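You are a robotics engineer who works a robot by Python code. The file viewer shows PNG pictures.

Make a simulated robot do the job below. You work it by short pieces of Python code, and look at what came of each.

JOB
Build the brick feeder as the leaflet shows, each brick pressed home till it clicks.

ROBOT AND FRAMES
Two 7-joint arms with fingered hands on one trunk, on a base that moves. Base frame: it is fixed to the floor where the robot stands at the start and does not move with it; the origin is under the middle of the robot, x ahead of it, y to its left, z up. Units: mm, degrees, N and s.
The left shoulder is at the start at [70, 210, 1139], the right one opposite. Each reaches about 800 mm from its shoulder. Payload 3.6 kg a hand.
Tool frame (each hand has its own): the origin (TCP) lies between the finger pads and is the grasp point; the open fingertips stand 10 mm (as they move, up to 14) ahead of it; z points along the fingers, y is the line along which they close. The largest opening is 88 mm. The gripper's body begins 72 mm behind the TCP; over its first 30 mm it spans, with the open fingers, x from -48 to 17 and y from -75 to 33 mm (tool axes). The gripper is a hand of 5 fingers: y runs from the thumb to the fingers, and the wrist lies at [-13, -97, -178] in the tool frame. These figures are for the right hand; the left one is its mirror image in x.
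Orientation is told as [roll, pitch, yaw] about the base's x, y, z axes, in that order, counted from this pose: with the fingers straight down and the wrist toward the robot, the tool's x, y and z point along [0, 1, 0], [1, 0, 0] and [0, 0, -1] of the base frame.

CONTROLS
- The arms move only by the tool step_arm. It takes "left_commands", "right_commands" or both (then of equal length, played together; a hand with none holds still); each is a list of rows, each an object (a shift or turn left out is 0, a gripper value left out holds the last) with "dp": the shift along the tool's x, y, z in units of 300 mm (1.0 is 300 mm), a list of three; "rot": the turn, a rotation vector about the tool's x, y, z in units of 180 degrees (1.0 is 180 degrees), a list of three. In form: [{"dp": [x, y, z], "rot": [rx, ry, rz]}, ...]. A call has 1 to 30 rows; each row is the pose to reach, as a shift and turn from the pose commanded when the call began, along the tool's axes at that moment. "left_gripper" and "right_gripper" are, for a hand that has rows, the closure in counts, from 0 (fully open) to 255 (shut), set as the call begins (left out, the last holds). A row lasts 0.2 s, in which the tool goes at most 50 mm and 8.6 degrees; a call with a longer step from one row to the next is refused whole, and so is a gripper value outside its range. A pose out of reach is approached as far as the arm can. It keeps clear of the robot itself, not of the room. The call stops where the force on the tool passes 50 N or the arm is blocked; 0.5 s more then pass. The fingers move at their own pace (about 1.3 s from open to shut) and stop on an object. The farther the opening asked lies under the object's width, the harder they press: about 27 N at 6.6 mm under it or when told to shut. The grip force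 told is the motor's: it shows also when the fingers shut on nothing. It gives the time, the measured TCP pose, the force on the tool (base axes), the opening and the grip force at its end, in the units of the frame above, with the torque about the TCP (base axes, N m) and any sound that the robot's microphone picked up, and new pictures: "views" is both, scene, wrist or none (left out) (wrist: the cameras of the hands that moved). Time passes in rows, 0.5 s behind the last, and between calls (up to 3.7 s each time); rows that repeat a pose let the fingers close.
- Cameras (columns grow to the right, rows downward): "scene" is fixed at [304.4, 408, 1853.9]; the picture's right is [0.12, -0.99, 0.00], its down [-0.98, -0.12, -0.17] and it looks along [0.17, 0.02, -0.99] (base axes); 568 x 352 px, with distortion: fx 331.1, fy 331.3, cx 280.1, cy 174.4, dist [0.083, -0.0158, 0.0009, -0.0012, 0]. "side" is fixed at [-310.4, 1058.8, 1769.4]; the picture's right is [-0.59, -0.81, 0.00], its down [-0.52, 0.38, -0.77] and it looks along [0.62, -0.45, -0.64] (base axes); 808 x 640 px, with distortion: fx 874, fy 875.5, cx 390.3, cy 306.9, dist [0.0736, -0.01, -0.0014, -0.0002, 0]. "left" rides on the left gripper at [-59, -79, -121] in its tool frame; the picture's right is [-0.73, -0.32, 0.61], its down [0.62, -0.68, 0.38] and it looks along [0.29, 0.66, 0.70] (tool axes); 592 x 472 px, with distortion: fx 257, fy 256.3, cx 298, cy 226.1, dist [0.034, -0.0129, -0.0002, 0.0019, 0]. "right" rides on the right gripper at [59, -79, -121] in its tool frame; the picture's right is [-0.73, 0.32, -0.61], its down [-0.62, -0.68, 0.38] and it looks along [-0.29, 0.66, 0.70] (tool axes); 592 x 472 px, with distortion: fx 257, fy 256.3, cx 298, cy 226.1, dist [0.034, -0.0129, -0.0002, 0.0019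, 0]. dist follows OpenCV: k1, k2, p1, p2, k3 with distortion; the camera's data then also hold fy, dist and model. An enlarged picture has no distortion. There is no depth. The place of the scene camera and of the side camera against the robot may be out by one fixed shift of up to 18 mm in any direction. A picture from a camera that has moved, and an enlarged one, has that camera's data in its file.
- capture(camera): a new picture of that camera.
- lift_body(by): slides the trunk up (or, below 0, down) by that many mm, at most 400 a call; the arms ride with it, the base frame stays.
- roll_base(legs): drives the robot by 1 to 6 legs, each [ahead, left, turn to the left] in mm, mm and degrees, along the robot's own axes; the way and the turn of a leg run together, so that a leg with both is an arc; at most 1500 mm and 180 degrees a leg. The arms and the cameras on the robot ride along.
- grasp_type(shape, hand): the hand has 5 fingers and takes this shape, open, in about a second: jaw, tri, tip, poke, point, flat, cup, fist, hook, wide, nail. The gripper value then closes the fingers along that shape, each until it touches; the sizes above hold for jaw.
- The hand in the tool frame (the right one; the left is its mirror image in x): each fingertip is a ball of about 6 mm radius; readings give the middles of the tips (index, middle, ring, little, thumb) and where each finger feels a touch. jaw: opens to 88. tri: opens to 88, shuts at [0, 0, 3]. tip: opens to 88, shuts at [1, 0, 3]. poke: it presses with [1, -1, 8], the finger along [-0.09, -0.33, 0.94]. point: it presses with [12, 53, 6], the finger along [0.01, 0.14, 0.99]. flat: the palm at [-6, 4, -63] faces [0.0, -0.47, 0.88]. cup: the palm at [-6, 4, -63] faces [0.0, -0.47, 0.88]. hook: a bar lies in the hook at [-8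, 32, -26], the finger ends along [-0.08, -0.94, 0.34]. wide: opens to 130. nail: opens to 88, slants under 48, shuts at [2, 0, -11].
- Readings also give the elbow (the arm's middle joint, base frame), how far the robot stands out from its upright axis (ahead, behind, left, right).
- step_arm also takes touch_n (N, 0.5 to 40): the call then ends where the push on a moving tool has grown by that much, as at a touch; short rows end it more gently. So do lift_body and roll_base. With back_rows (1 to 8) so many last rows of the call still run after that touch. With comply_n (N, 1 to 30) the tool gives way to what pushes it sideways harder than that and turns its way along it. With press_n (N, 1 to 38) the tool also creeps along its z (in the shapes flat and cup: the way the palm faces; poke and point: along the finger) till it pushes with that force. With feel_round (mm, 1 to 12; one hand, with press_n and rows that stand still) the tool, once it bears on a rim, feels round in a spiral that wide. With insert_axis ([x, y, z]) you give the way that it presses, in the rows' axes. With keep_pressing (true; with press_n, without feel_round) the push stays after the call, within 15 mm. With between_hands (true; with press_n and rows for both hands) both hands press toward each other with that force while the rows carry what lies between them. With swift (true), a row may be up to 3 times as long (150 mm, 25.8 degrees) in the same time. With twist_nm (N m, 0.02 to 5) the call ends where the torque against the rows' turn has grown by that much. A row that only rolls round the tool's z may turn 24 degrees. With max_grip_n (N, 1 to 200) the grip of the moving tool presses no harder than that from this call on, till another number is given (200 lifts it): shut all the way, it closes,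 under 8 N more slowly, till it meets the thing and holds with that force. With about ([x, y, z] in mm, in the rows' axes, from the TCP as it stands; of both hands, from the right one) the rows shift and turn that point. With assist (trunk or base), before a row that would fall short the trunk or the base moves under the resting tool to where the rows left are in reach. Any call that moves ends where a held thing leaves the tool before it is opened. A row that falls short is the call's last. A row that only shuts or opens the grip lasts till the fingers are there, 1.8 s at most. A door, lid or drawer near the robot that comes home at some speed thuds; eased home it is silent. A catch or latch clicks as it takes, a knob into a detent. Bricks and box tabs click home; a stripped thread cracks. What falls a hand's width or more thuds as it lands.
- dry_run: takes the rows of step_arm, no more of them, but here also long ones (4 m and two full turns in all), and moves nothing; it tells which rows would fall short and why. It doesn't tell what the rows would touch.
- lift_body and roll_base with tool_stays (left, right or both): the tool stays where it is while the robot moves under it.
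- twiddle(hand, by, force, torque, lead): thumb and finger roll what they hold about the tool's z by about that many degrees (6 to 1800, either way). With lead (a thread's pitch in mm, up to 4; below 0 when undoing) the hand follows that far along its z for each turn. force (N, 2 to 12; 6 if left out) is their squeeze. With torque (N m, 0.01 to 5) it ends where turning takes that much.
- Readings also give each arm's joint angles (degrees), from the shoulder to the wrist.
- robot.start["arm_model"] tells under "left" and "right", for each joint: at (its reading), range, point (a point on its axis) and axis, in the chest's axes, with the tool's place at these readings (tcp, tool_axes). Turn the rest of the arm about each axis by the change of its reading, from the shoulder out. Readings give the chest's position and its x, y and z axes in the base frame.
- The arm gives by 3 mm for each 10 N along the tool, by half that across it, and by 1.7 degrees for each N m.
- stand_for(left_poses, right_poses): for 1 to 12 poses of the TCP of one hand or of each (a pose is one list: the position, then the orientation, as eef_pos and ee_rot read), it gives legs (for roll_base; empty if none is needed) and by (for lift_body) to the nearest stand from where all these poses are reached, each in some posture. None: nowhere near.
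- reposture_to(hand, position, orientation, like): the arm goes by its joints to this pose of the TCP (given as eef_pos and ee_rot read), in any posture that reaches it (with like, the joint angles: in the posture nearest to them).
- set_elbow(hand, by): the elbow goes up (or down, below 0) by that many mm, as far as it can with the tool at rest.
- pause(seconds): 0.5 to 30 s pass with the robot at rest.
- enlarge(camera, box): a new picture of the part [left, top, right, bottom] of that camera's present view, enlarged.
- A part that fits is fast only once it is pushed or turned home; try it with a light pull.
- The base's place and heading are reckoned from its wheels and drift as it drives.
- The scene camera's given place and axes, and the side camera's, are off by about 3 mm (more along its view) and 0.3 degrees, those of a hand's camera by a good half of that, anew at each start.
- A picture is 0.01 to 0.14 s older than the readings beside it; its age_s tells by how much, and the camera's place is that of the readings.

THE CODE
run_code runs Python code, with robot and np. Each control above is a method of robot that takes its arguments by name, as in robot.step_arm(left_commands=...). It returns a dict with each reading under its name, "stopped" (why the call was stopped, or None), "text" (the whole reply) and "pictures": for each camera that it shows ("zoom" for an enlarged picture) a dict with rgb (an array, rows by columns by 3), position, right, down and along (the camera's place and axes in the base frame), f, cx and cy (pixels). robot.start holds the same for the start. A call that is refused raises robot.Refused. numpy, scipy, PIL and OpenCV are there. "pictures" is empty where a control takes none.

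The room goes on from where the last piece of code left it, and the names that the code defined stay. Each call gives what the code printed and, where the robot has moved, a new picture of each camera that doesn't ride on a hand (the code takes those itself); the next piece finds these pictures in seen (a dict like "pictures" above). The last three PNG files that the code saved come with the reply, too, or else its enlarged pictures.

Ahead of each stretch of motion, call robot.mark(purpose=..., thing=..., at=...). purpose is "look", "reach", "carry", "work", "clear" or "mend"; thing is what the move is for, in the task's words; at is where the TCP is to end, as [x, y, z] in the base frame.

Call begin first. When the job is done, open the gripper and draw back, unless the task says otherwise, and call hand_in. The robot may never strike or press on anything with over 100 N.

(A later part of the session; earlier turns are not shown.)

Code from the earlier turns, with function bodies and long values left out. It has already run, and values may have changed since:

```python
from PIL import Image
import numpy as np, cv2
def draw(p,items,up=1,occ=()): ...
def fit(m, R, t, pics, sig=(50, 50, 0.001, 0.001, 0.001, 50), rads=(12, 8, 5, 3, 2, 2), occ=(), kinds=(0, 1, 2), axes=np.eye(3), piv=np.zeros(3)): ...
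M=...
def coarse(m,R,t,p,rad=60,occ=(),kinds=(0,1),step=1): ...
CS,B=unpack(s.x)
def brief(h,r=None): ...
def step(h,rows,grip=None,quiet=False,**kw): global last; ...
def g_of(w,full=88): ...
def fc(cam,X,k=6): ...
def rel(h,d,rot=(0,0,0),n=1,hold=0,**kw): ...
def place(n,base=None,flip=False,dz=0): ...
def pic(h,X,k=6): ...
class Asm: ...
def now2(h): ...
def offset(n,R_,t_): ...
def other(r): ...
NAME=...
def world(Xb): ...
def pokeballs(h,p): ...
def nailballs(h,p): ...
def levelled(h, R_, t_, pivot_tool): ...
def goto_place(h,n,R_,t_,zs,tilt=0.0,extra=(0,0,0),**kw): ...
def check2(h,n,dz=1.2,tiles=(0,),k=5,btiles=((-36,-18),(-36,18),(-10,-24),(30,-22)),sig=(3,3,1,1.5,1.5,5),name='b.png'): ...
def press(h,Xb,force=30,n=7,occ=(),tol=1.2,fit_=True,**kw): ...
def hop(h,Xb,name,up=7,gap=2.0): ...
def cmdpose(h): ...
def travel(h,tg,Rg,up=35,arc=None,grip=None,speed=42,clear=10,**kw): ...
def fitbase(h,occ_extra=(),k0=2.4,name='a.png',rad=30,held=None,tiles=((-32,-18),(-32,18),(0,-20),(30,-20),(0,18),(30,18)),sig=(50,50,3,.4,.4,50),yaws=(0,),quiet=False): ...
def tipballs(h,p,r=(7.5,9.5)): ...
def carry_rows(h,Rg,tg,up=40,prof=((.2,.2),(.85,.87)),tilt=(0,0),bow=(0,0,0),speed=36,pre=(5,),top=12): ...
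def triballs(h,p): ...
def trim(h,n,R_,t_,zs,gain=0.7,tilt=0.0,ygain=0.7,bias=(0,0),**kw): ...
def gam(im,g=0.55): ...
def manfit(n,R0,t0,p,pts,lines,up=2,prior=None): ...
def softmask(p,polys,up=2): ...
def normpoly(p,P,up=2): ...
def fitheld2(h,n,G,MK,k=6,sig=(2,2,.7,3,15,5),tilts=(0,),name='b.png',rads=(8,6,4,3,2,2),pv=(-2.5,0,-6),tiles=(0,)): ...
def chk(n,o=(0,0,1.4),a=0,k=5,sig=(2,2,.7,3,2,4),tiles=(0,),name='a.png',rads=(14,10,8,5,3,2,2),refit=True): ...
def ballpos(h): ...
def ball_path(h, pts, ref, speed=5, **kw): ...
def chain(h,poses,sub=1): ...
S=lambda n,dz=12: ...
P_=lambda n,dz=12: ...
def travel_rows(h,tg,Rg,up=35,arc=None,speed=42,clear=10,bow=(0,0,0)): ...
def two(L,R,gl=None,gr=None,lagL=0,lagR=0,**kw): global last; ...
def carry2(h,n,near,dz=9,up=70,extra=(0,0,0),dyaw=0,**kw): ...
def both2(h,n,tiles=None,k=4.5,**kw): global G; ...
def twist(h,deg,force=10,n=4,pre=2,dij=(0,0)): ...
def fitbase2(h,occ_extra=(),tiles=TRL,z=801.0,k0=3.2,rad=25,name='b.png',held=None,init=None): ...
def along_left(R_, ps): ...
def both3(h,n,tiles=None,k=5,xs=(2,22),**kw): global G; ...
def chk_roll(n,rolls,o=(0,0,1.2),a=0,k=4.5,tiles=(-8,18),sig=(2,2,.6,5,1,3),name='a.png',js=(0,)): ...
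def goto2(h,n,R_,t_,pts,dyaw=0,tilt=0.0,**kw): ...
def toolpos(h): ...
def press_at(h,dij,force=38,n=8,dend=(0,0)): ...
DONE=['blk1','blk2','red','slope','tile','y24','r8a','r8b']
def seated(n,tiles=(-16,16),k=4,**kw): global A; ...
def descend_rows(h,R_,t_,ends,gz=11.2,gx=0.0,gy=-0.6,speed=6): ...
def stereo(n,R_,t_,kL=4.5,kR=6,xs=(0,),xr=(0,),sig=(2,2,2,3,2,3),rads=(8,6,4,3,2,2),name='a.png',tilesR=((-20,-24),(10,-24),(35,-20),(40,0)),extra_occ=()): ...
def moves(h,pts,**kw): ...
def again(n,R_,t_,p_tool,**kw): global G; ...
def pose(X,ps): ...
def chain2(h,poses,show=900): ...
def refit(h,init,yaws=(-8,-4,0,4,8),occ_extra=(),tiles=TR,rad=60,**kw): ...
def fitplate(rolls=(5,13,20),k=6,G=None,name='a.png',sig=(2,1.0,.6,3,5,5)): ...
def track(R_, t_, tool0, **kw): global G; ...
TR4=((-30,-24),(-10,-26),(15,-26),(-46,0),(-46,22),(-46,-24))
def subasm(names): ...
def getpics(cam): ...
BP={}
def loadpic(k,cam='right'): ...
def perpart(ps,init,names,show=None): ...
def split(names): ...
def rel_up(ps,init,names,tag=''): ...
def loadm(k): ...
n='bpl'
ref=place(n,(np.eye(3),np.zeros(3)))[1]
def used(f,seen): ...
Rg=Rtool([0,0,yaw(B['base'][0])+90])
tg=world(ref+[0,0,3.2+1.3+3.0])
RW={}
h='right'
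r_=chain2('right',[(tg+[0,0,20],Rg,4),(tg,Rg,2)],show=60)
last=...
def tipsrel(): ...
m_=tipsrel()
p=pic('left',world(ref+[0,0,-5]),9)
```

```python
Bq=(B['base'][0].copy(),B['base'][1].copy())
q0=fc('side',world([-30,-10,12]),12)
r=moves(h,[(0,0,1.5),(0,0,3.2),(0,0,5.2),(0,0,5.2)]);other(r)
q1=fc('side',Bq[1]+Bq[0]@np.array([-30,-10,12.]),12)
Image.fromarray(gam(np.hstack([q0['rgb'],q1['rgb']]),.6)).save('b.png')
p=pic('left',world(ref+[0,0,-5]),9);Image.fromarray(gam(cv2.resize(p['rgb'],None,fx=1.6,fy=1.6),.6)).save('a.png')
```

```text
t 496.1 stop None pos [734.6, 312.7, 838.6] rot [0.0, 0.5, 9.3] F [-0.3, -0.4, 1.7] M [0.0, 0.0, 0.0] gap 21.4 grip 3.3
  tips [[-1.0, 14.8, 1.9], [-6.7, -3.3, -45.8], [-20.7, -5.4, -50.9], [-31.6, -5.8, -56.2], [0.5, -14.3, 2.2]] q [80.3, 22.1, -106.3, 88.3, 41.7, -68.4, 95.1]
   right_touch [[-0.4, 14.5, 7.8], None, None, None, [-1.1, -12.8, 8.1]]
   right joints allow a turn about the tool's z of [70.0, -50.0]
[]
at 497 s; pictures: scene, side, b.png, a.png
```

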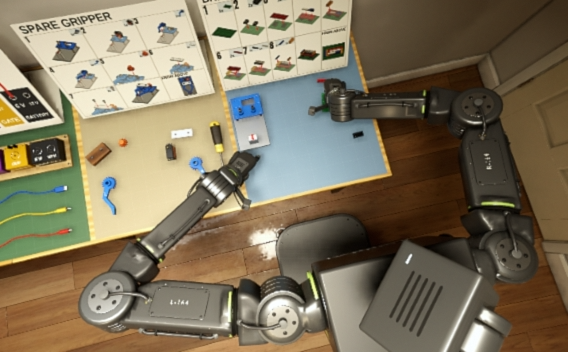

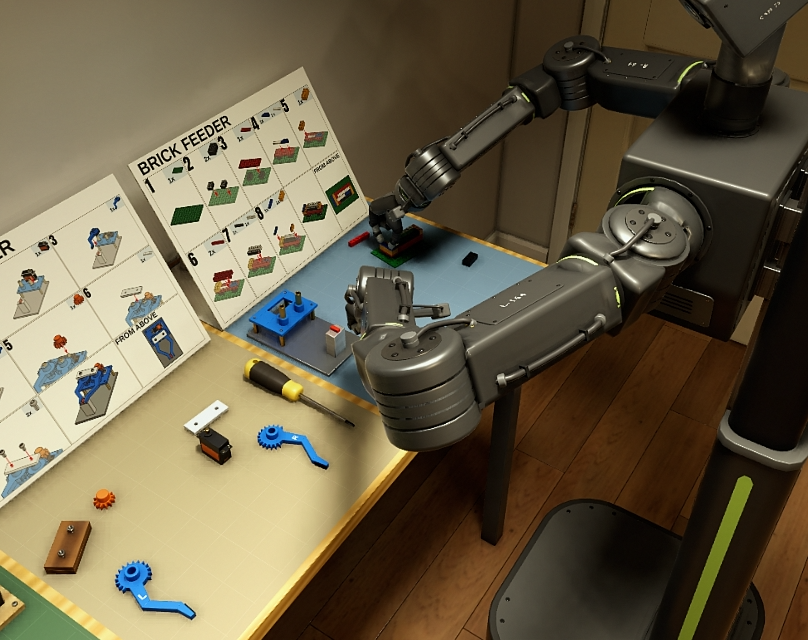

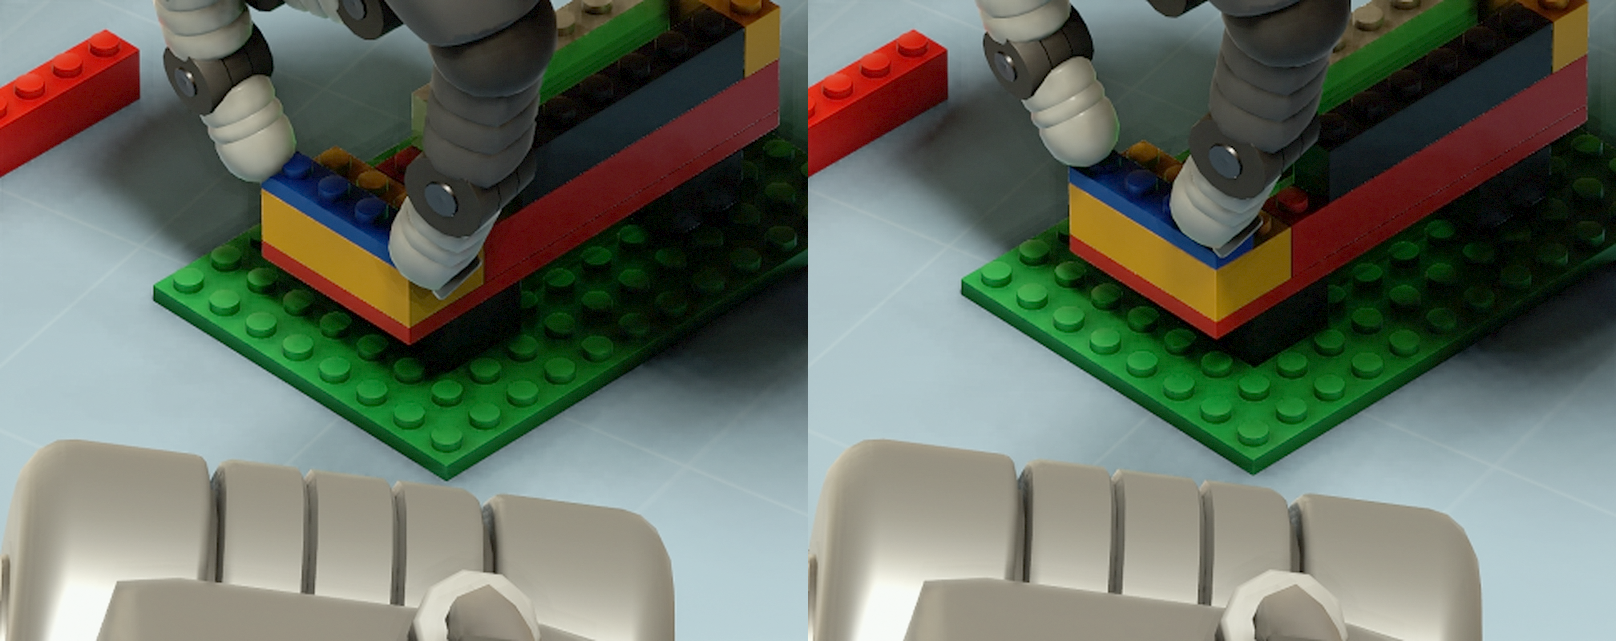

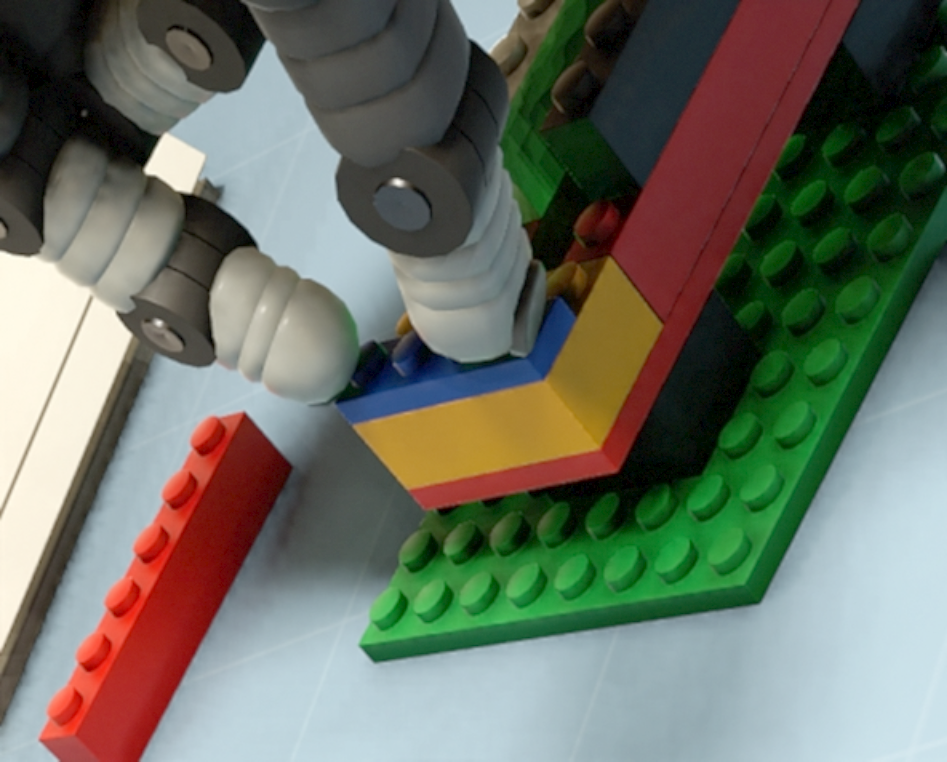

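```python
fitbase2(h,tiles=TR4,name=None);m_=tipsrel()
d=np.array([0,-.3,4.6])-m_;print(d)
r=moves(h,[(0,0,.5),(0,0,.5),(d[0]*.5,d[1]*.5,.5),(d[0],d[1],d[2]*.5),(d[0],d[1],d[2])],grip=g_of(42));other(r)
fitbase2(h,tiles=TR4,name=None);m_=tipsrel()
```

```text
base [738.92 275.21 799.7 ] 8.78 tilt [0.37 0.09] {'n': 4568, 'inl': 0.78, 'sd': array([0.04, 0.04, 0.06, 0.05, 0.06, 0.03])}
index [-0.92 14.48 10.33] thumb [ -2.13 -14.63  10.02] touch [array([-1.51, 14.18,  4.43]), array([ -0.54, -13.12,   4.12])]
[ 1.52 -0.22 -5.58]
t 505.6 stop None pos [734.1, 312.2, 833.0] rot [0.0, 0.5, 9.3] F [-0.6, -0.3, 0.3] M [0.01, -0.02, -0.02] gap 40.7 grip 0.0
  tips [[-0.3, 27.4, 4.0], [-7.5, -2.9, -39.7], [-21.2, -5.8, -46.2], [-30.0, -6.2, -51.9], [0.4, -28.2, 2.8]] q [79.7, 22.0, -106.4, 88.0, 41.1, -68.1, 95.3]
   right joints allow a turn about the tool's z of [70.0, -50.0]
[]
base [740.4  274.51 800.74] 8.65 tilt [0.27 0.39] {'n': 2911, 'inl': 0.67, 'sd': array([0.05, 0.06, 0.08, 0.06, 0.07, 0.04])}
index [-4.13 27.88  2.67] thumb [ -4.17 -27.72   3.88] touch []
at 510 s; pictures: scene, side, 4041_zoom.png, 4043_zoom.png, 4045_zoom.png
```

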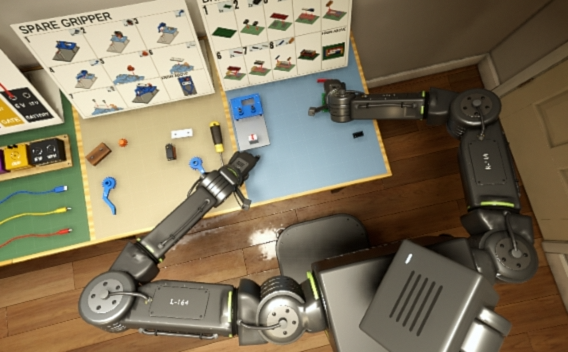

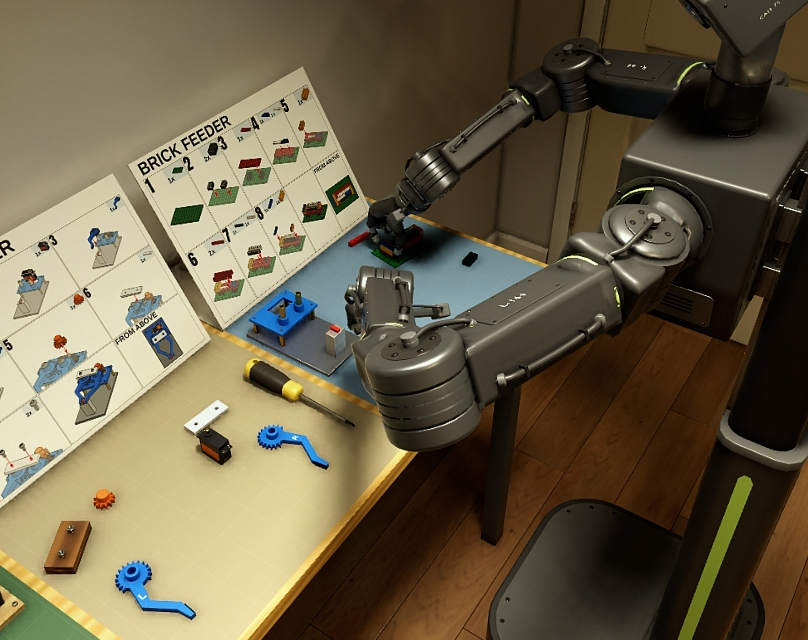

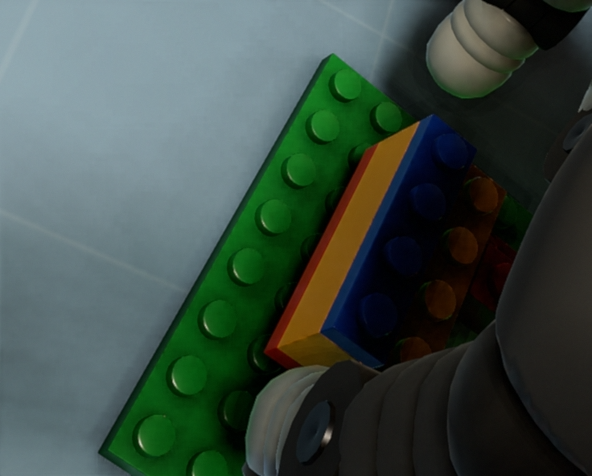

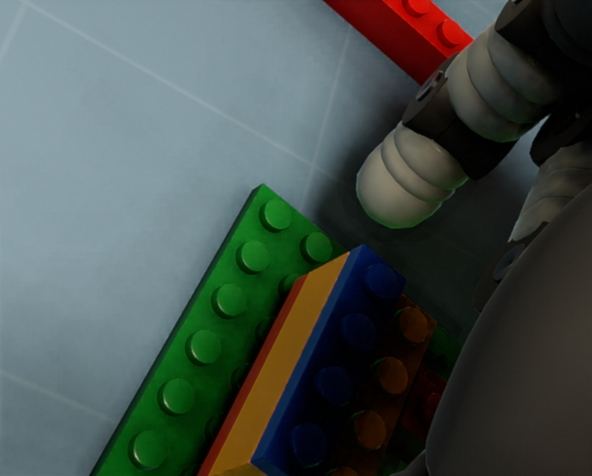

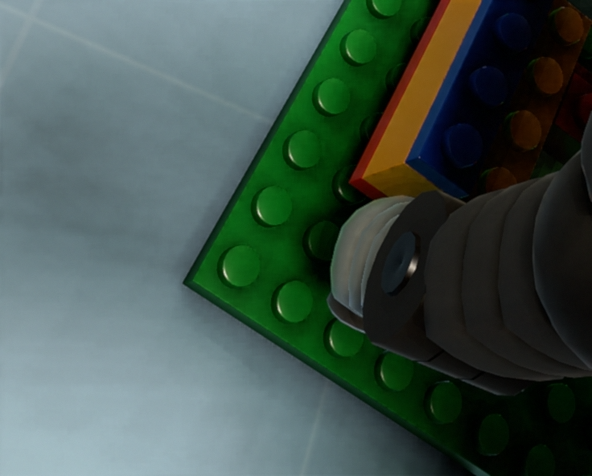

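```python
refit(h,B['base'],yaws=(-3,0,3),tiles=TR4,rad=40,name='a.png');m_=tipsrel()
p=fc('side',world(ref+[5,0,0]),12);Image.fromarray(gam(p['rgb'],.6)).save('b.png')
```

```text
base [740.02 276.95 800.79] 8.68 tilt [0.32 0.26] {'n': 4055, 'inl': 0.79, 'sd': array([0.03, 0.03, 0.06, 0.04, 0.06, 0.03])}
index [-1.72 27.91  2.52] thumb [ -1.79 -27.7    3.71] touch []
at 518 s; pictures: a.png, b.png
```

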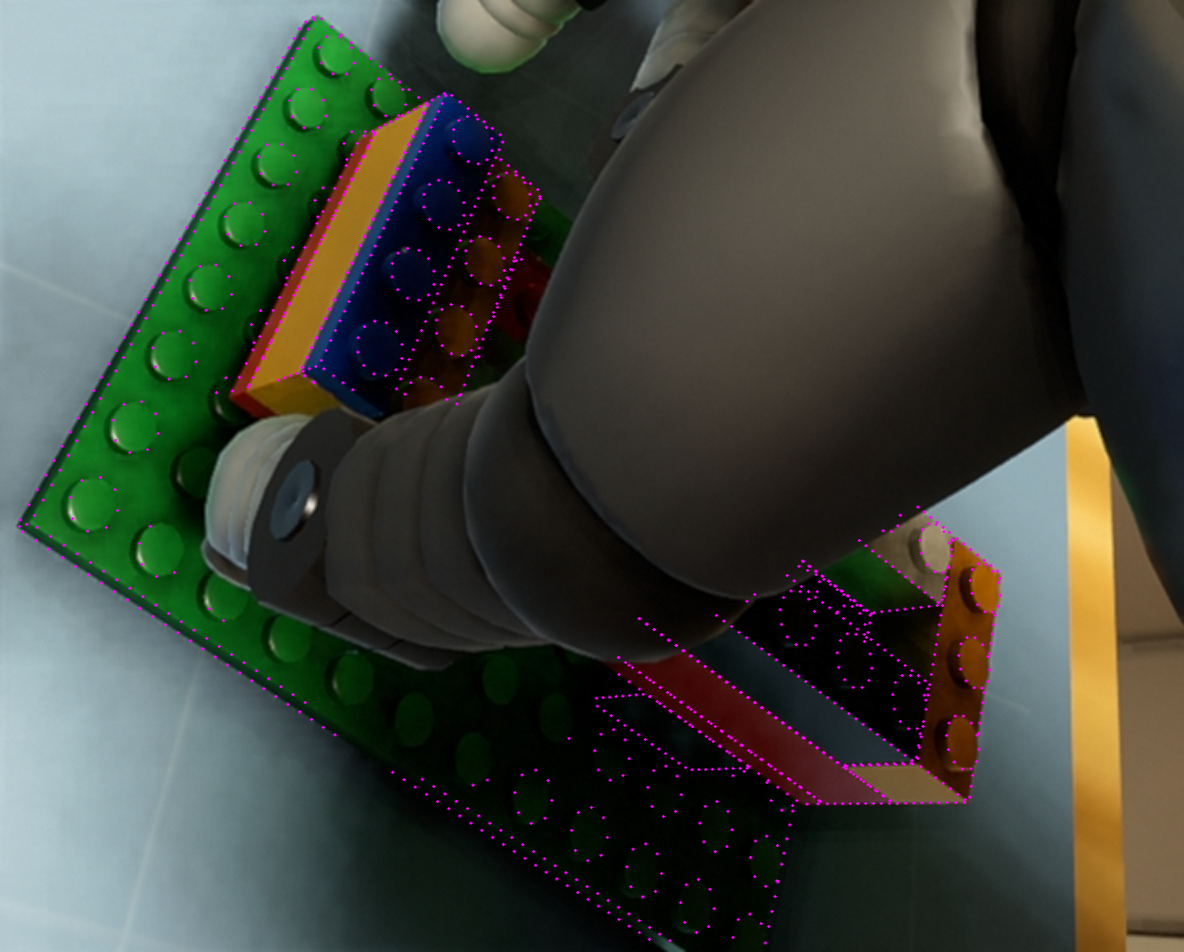

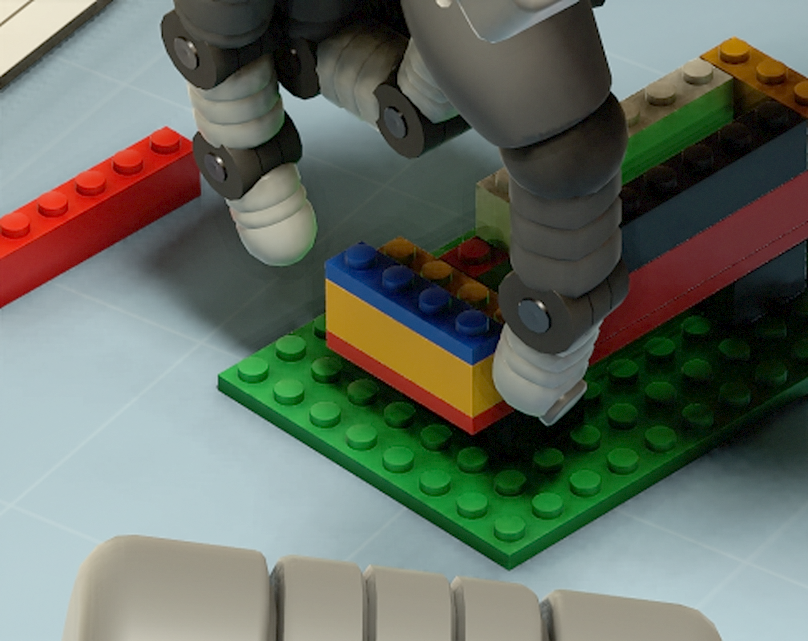

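```python
r=rel(h,[0,0,0],n=1,grip=255,max_grip_n=3);other(r)
fitbase2(h,tiles=TR4,name=None);tipsrel()
Bq=(B['base'][0].copy(),B['base'][1].copy());Xq=world([-20,-10,12])
q0=fc('side',Xq,11)
r=moves(h,[(0,0,1.5),(0,0,3.2),(0,0,4.8),(0,0,4.8)]);other(r)
q1=fc('side',Xq,11)
Image.fromarray(gam(np.hstack([q0['rgb'],q1['rgb']]),.6)).save('b.png')
p=pic('left',world(ref+[5,-5,-10]),7);Image.fromarray(gam(cv2.resize(p['rgb'],None,fx=2,fy=2),.6)).save('a.png')
```

```text
t 521.0 stop None pos [735.0, 311.6, 833.3] rot [0.0, 0.3, 9.3] F [0.9, -0.8, 1.7] M [0.01, -0.02, 0.01] gap 26.6 grip 3.3
  tips [[-0.2, 18.3, 2.9], [-6.9, -3.3, -43.1], [-21.4, -5.9, -48.5], [-29.9, -6.0, -53.9], [0.2, -22.0, 2.1]] q [79.7, 21.9, -106.4, 87.7, 41.1, -68.0, 95.1]
   left_mean force [-0.1, 0.14, 0.29]
   right_mean force [-0.16, 0.0, 0.54]
   right_touch [[-0.4, 13.7, 4.3], None, None, None, [-0.1, -18.5, 5.2]]
   right joints allow a turn about the tool's z of [70.0, -50.0]
[]
base [738.68 275.26 800.63] 9.2 tilt [0.38 0.12] {'n': 3958, 'inl': 0.77, 'sd': array([0.03, 0.04, 0.06, 0.05, 0.06, 0.03])}
index [-1.51 19.97  4.28] thumb [ -1.83 -20.33   5.06] touch [array([-1.3 , 15.38,  2.88]), array([ -1.54, -16.83,   1.96])]
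t 526.8 stop None pos [734.7, 310.8, 838.1] rot [-0.1, 0.4, 9.3] F [-0.2, -0.3, 0.3] M [0.02, 0.04, -0.03] gap 22.1 grip 3.2
  tips [[1.0, 11.9, 2.0], [-6.8, -3.1, -45.2], [-20.9, -5.6, -51.0], [-29.4, -6.4, -56.0], [-0.6, -15.8, 1.2]] q [80.1, 22.3, -106.1, 88.3, 41.6, -68.4, 94.8]
   right_touch [[-3.8, 12.2, 8.1], None, None, None, [-0.3, -15.1, 7.9]]
   right joints allow a turn about the tool's z of [70.0, -50.0]
   heard pop
['heard: pop']
at 528 s; pictures: scene, side, b.png, a.png
```

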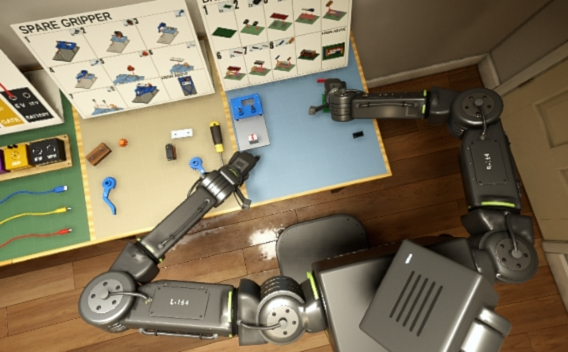

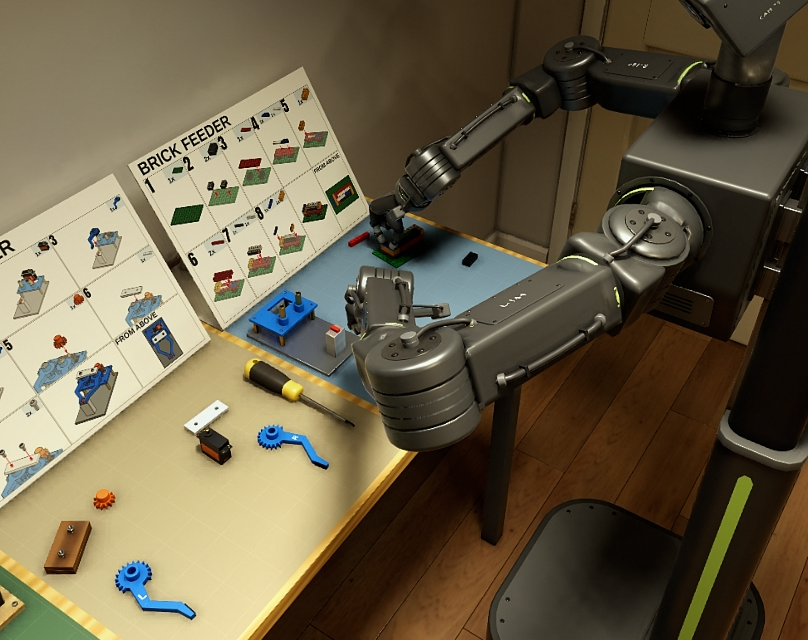

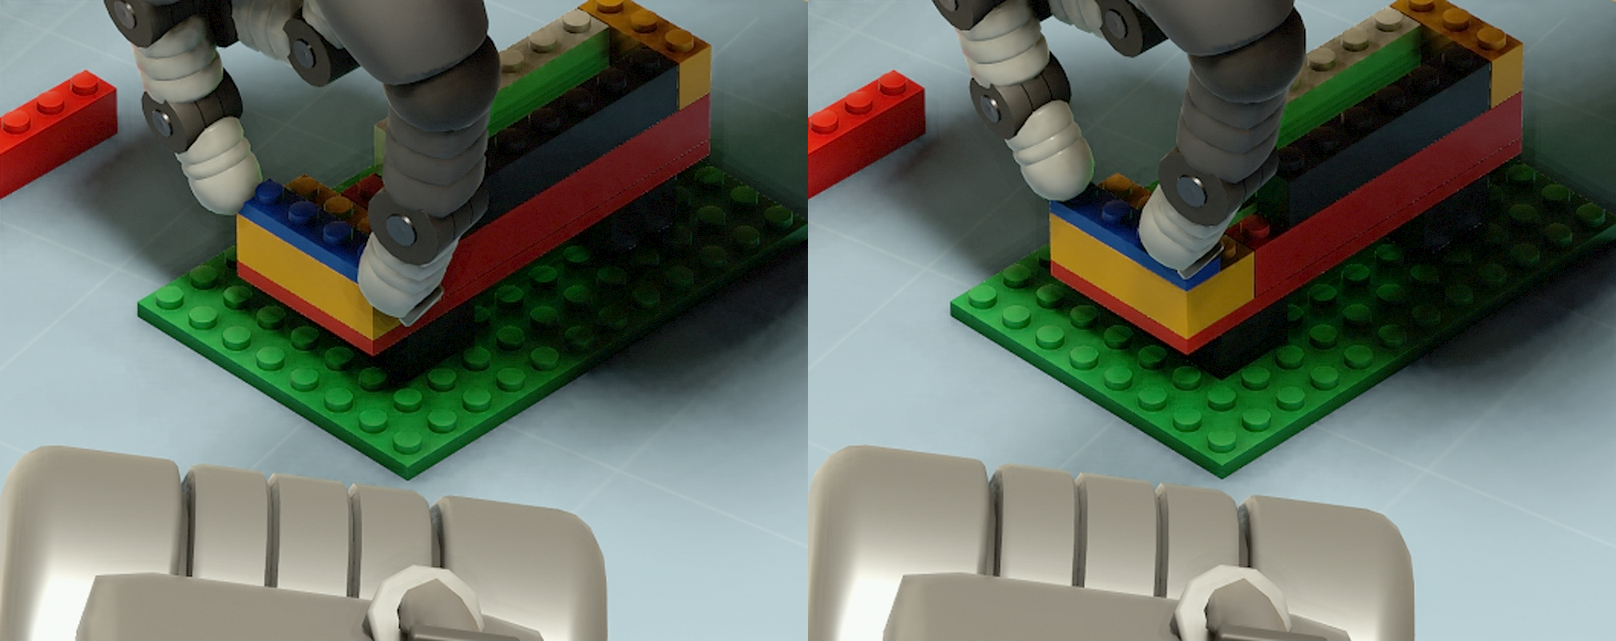

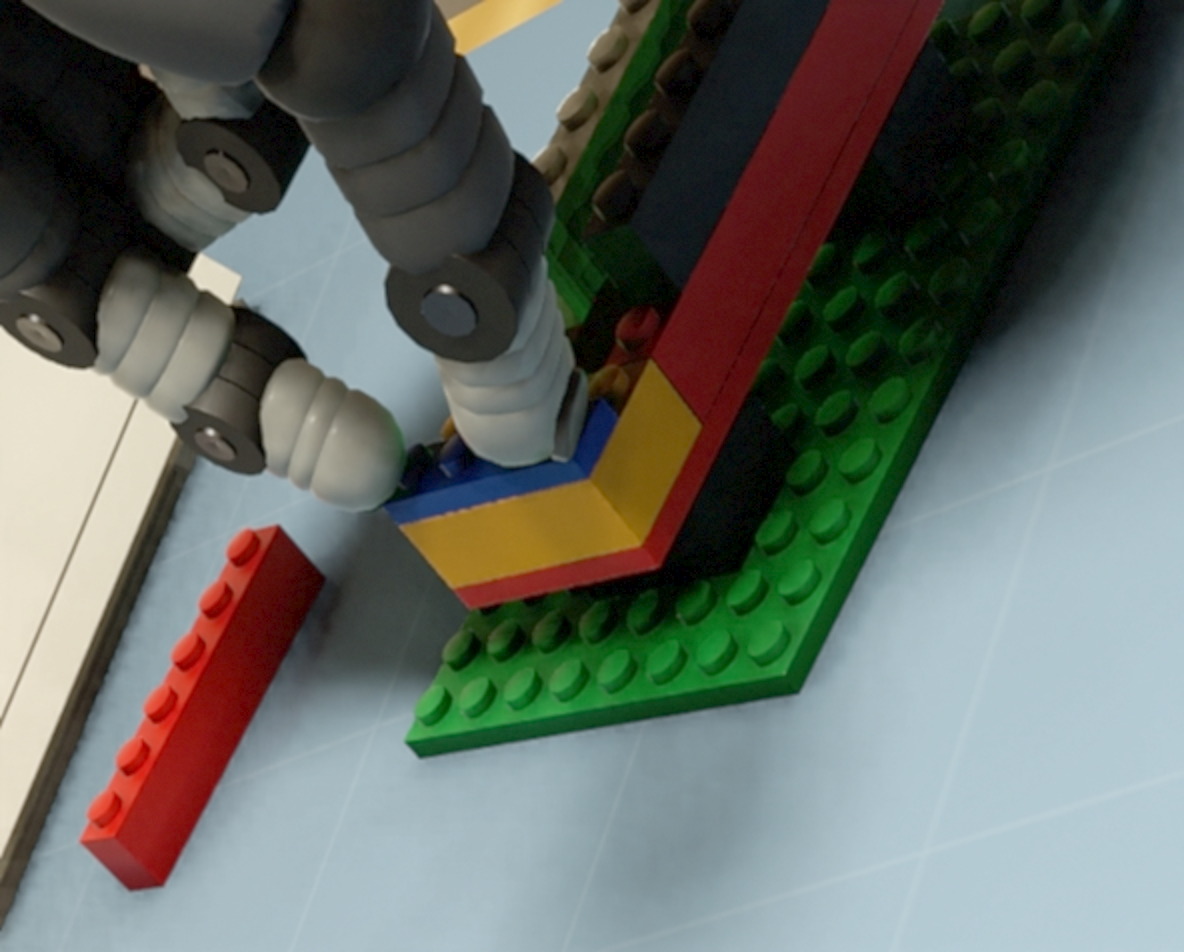

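```python
Xq=world(ref+[0,0,0])
a_=fc('side',Xq,24);b_=pic('left',Xq,16);c_=pic('right',Xq,7)
Image.fromarray(gam(np.hstack([a_['rgb'],cv2.resize(b_['rgb'],(803,640),interpolation=cv2.INTER_CUBIC)]),.55)).save('a.png')
Image.fromarray(gam(cv2.resize(c_['rgb'],None,fx=2,fy=2,interpolation=cv2.INTER_CUBIC),.45)).save('b.png')
t=open('printed.txt').read();print(len(t),[l for l in t.split('\n') if 'heard' in l][:40])
```

```text
Traceback (most recent call last):
  File "code273", line 3, in <module>
    Image.fromarray(gam(np.hstack([a_['rgb'],cv2.resize(b_['rgb'],(803,640),interpolation=cv2.INTER_CUBIC)]),.55)).save('a.png')
                        ~~~~~~~~~^^^^^^^^^^^^^^^^^^^^^^^^^^^^^^^^^^^^^^^^^^^^^^^^^^^^^^^^^^^^^^^^^^^^^^^^^^^
ValueError: all the input array dimensions except for the concatenation axis must match exactly, but along dimension 0, the array at index 0 has size 641 and the array at index 1 has size 640
at 530 s; pictures: 4093_zoom.png, 4095_zoom.png, 4097_zoom.png
```

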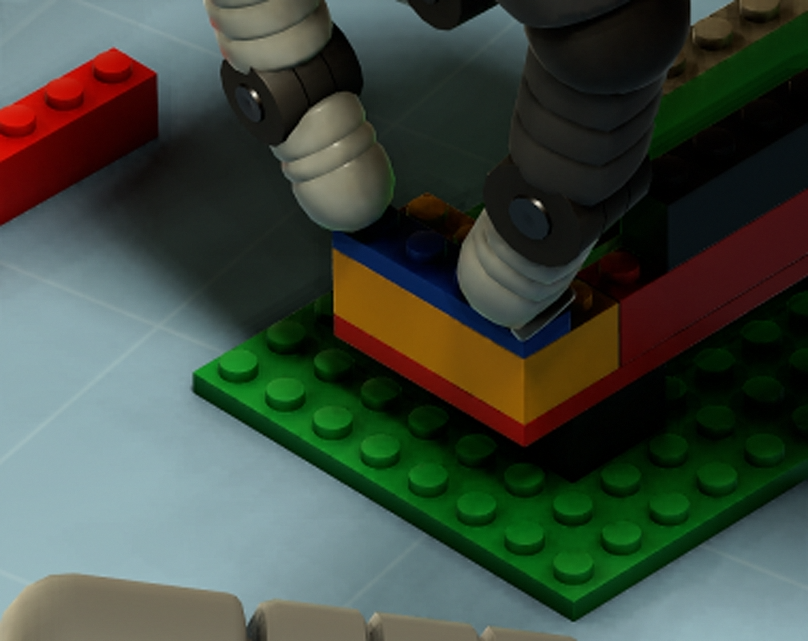

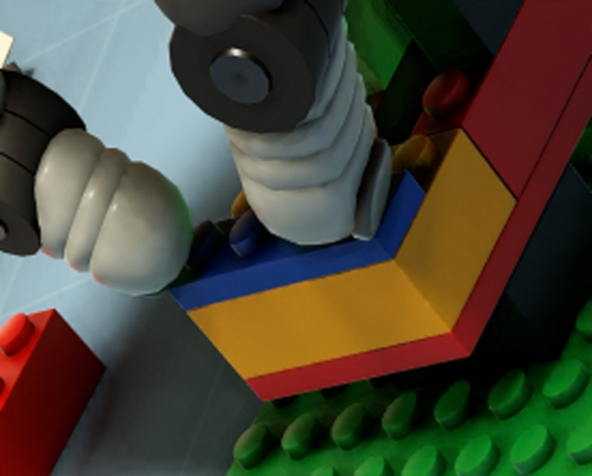

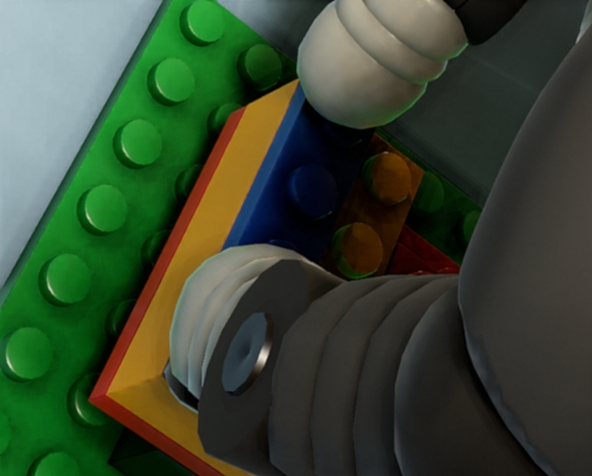

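```python
r=moves(h,[(0,0,1.5),(0,0,4),(.6,0,7),(1.2,0,8)],grip=g_of(26));other(r)
refit(h,B['base'],yaws=(-2,0,2),tiles=TR4,rad=30,name=None);m_=tipsrel()
def plate3(name='a.png'):
    Rb,tb=B['base'];allp=[];Ano=Asm([d for d in DONE if d!='bpl']);occ=[(M['bpl'],)+place('bpl')];tips=None
    for cam in('right','side','left'):
        g=(lambda X,k:fc('side',X,k*2.2)) if cam=='side' else (lambda X,k,cam=cam:pic(cam,X,k*(1.6 if cam=='left' else 1)))
        p0=g(world([-10,0,14]),3.6)
        if tips is None: tips=tipballs('right',p0)
        t0,s_=coarse(Ano,Rb,tb,p0,rad=35,occ=occ+tips,kinds=(0,1));R2,t2,inf=fit(Ano,Rb,t0,[p0],occ=occ+tips,sig=(50,50,.05,.1,.1,1),rads=(8,6,4,3,2))
        pz=g(world(ref+[2,0,-4]),6)
        R2,t2,inf=fit(Ano,R2,t2,[p0,pz,pz],occ=[(M['bpl'],)+place('bpl',(R2,t2))]+tips,sig=(50,50,2,.3,.3,1),rads=(4,3,2,2))
        dR=Rb@R2.T;p=dict(pz);p['position']=tb+dR@(p['position']-t2)
        for k_ in('right','down','along'):p[k_]=dR@p[k_]
        allp.append(p)
    R_,t_=place('bpl');R_,t_,inf=fit(M['bpl'],R_,t_,allp,occ=tips,sig=(1,1,1,3,6,3),rads=(6,4,3,2,2),axes=Rb);print(inf['n'],inf['inl'],inf['sd']);offset('bpl',R_,t_)
    Image.fromarray(gam(np.hstack([cv2.resize(draw(p,[(M['bpl'],R_,t_)],1,occ=tips),(700,560),interpolation=cv2.INTER_CUBIC) for p in allp]),.55)).save(name)
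    return R_,t_
plate3();
b_=pic('left',world(ref),14);Image.fromarray(gam(cv2.resize(b_['rgb'],None,fx=2,fy=2,interpolation=cv2.INTER_CUBIC),.55)).save('b.png')
```

```text
t 533.6 stop None pos [735.4, 309.9, 845.7] rot [-0.1, 0.4, 9.3] F [0.2, 1.1, 1.1] M [0.02, 0.02, 0.01] gap 24.0 grip 0.1
  tips [[-0.1, 19.2, 4.0], [-7.9, -3.1, -40.2], [-19.8, -5.5, -46.9], [-31.3, -6.8, -51.6], [-0.1, -20.1, 2.0]] q [80.8, 22.9, -105.6, 89.4, 42.1, -69.1, 94.5]
   right joints allow a turn about the tool's z of [70.0, -50.0]
[]
base [738.64 275.71 801.44] 9.54 tilt [0.34 0.11] {'n': 4735, 'inl': 0.81, 'sd': array([0.03, 0.03, 0.06, 0.05, 0.05, 0.03])}
index [-0.38 21.47 15.79] thumb [ -0.57 -17.83  17.79] touch []
376 0.82 [0.08 0.09 0.09 0.23 0.72 0.23]
bpl off place (i,j,z) mm [-0.08 -0.2   0.11] turn [-0.04  0.61  0.21]
at 550 s; pictures: scene, side, b.png
```

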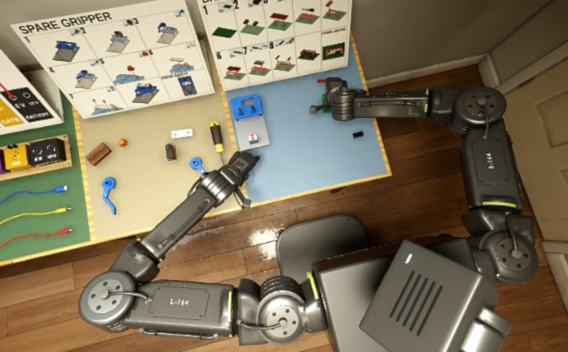

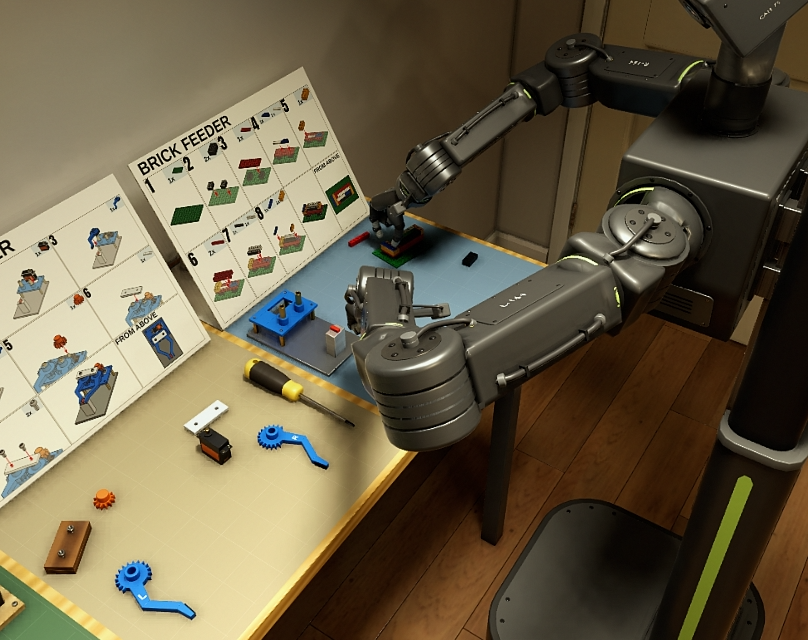

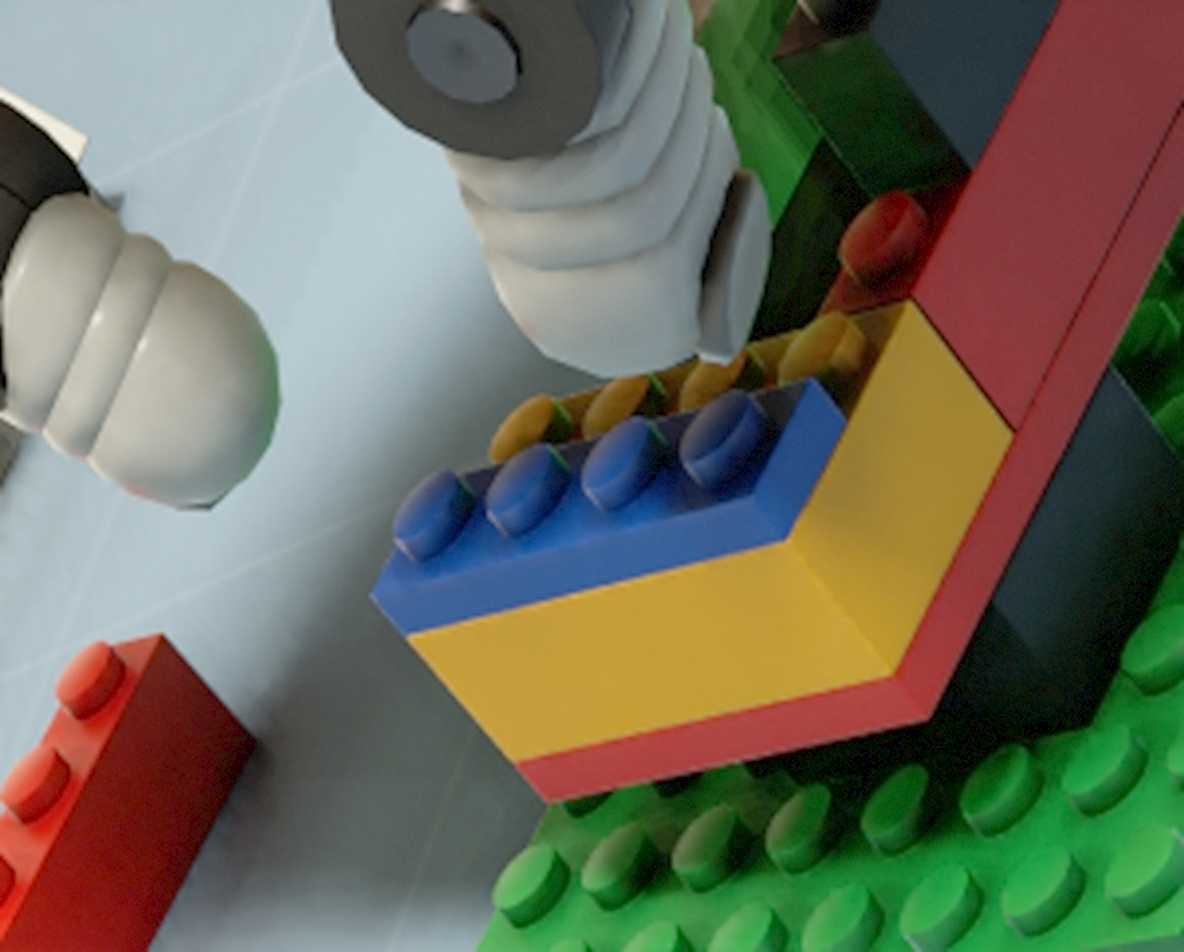

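```python
robot.mark(purpose='mend',thing=NAME['bpl'],at=(now2(h)[1]+[0,0,-7]).tolist())
d=np.array([0,0,13.0])-m_
r=moves(h,[(d[0]*.6,d[1]*.6,d[2]*.3),(d[0],d[1],d[2]*.7),(d[0],d[1],d[2])],grip=g_of(11));other(r)
fitbase2(h,tiles=TR4,name=None);m_=tipsrel()
b_=pic('left',world(ref+[0,0,3]),12);a_=fc('side',world(ref+[0,0,3]),16)
Image.fromarray(gam(np.hstack([cv2.resize(q['rgb'],(800,640),interpolation=cv2.INTER_CUBIC) for q in (a_,b_)]),.55)).save('b.png')
```

```text
t 553.2 stop None pos [732.6, 310.2, 843.0] rot [-0.1, 0.4, 9.3] F [-0.2, -0.1, -0.1] M [0.03, -0.02, -0.01] gap 11.2 grip 0.1
  tips [[1.1, 9.6, 3.2], [-7.9, -3.1, -40.2], [-19.8, -5.5, -46.9], [-30.7, -6.5, -51.8], [0.8, -11.8, 1.7]] q [80.4, 22.8, -105.7, 89.6, 41.5, -69.2, 94.9]
   right joints allow a turn about the tool's z of [70.0, -50.0]
[]
base [738.47 274.05 800.48] 9.61 tilt [0.41 0.01] {'n': 5006, 'inl': 0.8, 'sd': array([0.03, 0.04, 0.07, 0.05, 0.05, 0.03])}
index [-2.02  9.59 12.91] thumb [ -1.81 -11.81  14.38] touch []
at 558 s; pictures: scene, side, b.png
```

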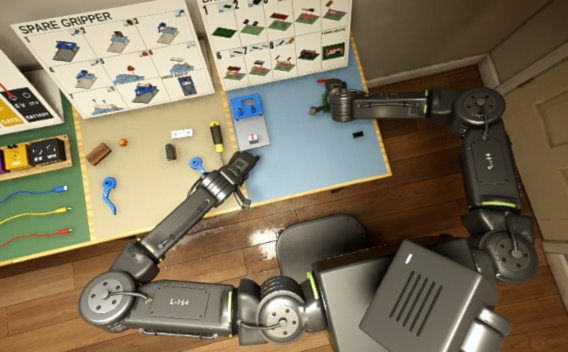

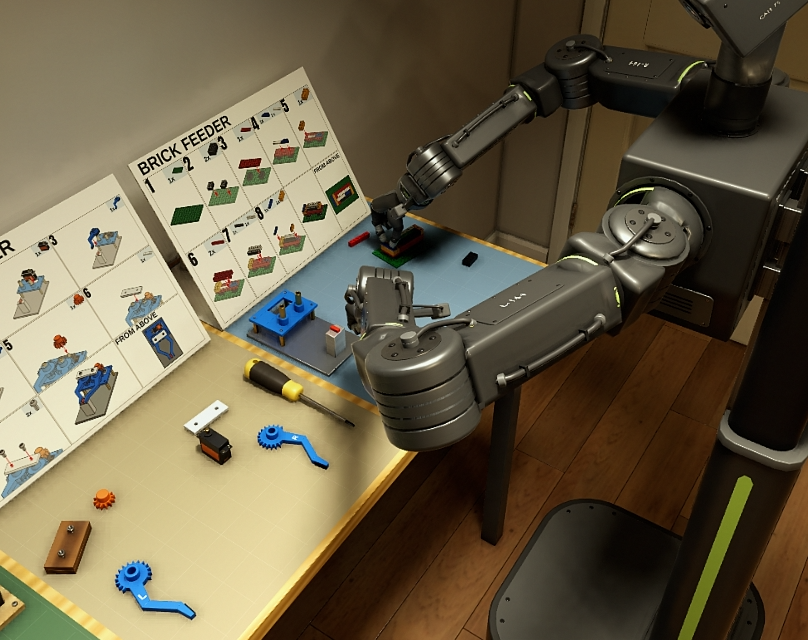

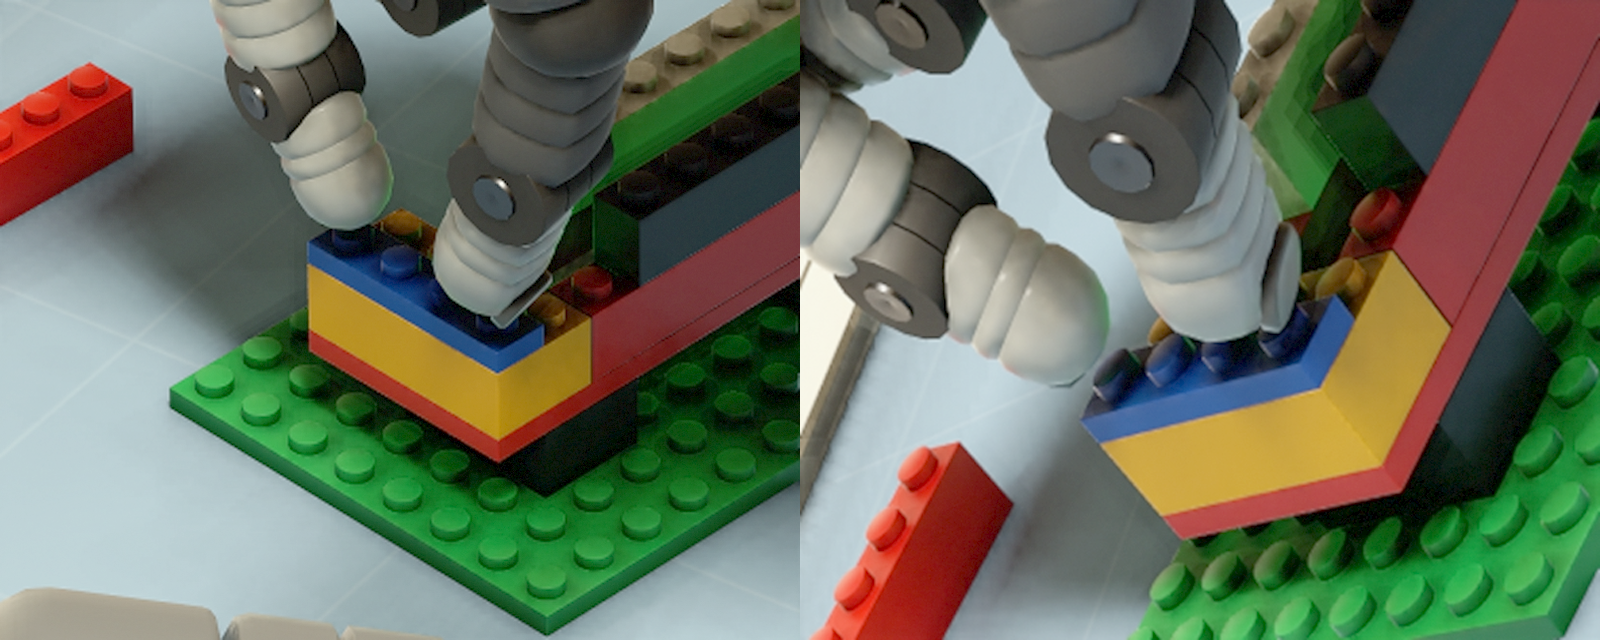

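```python
import inspect
Rb,tb,p0=fitbase2(h,tiles=TR4,name='b.png');tipsrel()
R_,t_=plate3('a.png')
brief('right')
```

```text
base [738.52 274.04 800.41] 9.62 tilt [0.4  0.02] {'n': 5055, 'inl': 0.81, 'sd': array([0.03, 0.04, 0.06, 0.05, 0.05, 0.03])}
index [-2.01  9.66 12.98] thumb [ -1.81 -11.74  14.46] touch []
219 0.89 [0.11 0.14 0.13 0.39 1.04 0.37]
bpl off place (i,j,z) mm [ 0.05 -0.01  0.05] turn [ 0.12 -0.44  0.18]
t 553.2 stop None pos [732.6, 310.2, 843.0] rot [-0.1, 0.4, 9.3] F [-0.2, -0.1, -0.1] M [0.03, -0.02, -0.01] gap 11.2 grip 0.1
  tips [[1.1, 9.6, 3.2], [-7.9, -3.1, -40.2], [-19.8, -5.5, -46.9], [-30.7, -6.5, -51.8], [0.8, -11.8, 1.7]] q [80.4, 22.8, -105.7, 89.6, 41.5, -69.2, 94.9]
   right joints allow a turn about the tool's z of [70.0, -50.0]
at 572 s; pictures: b.png
```

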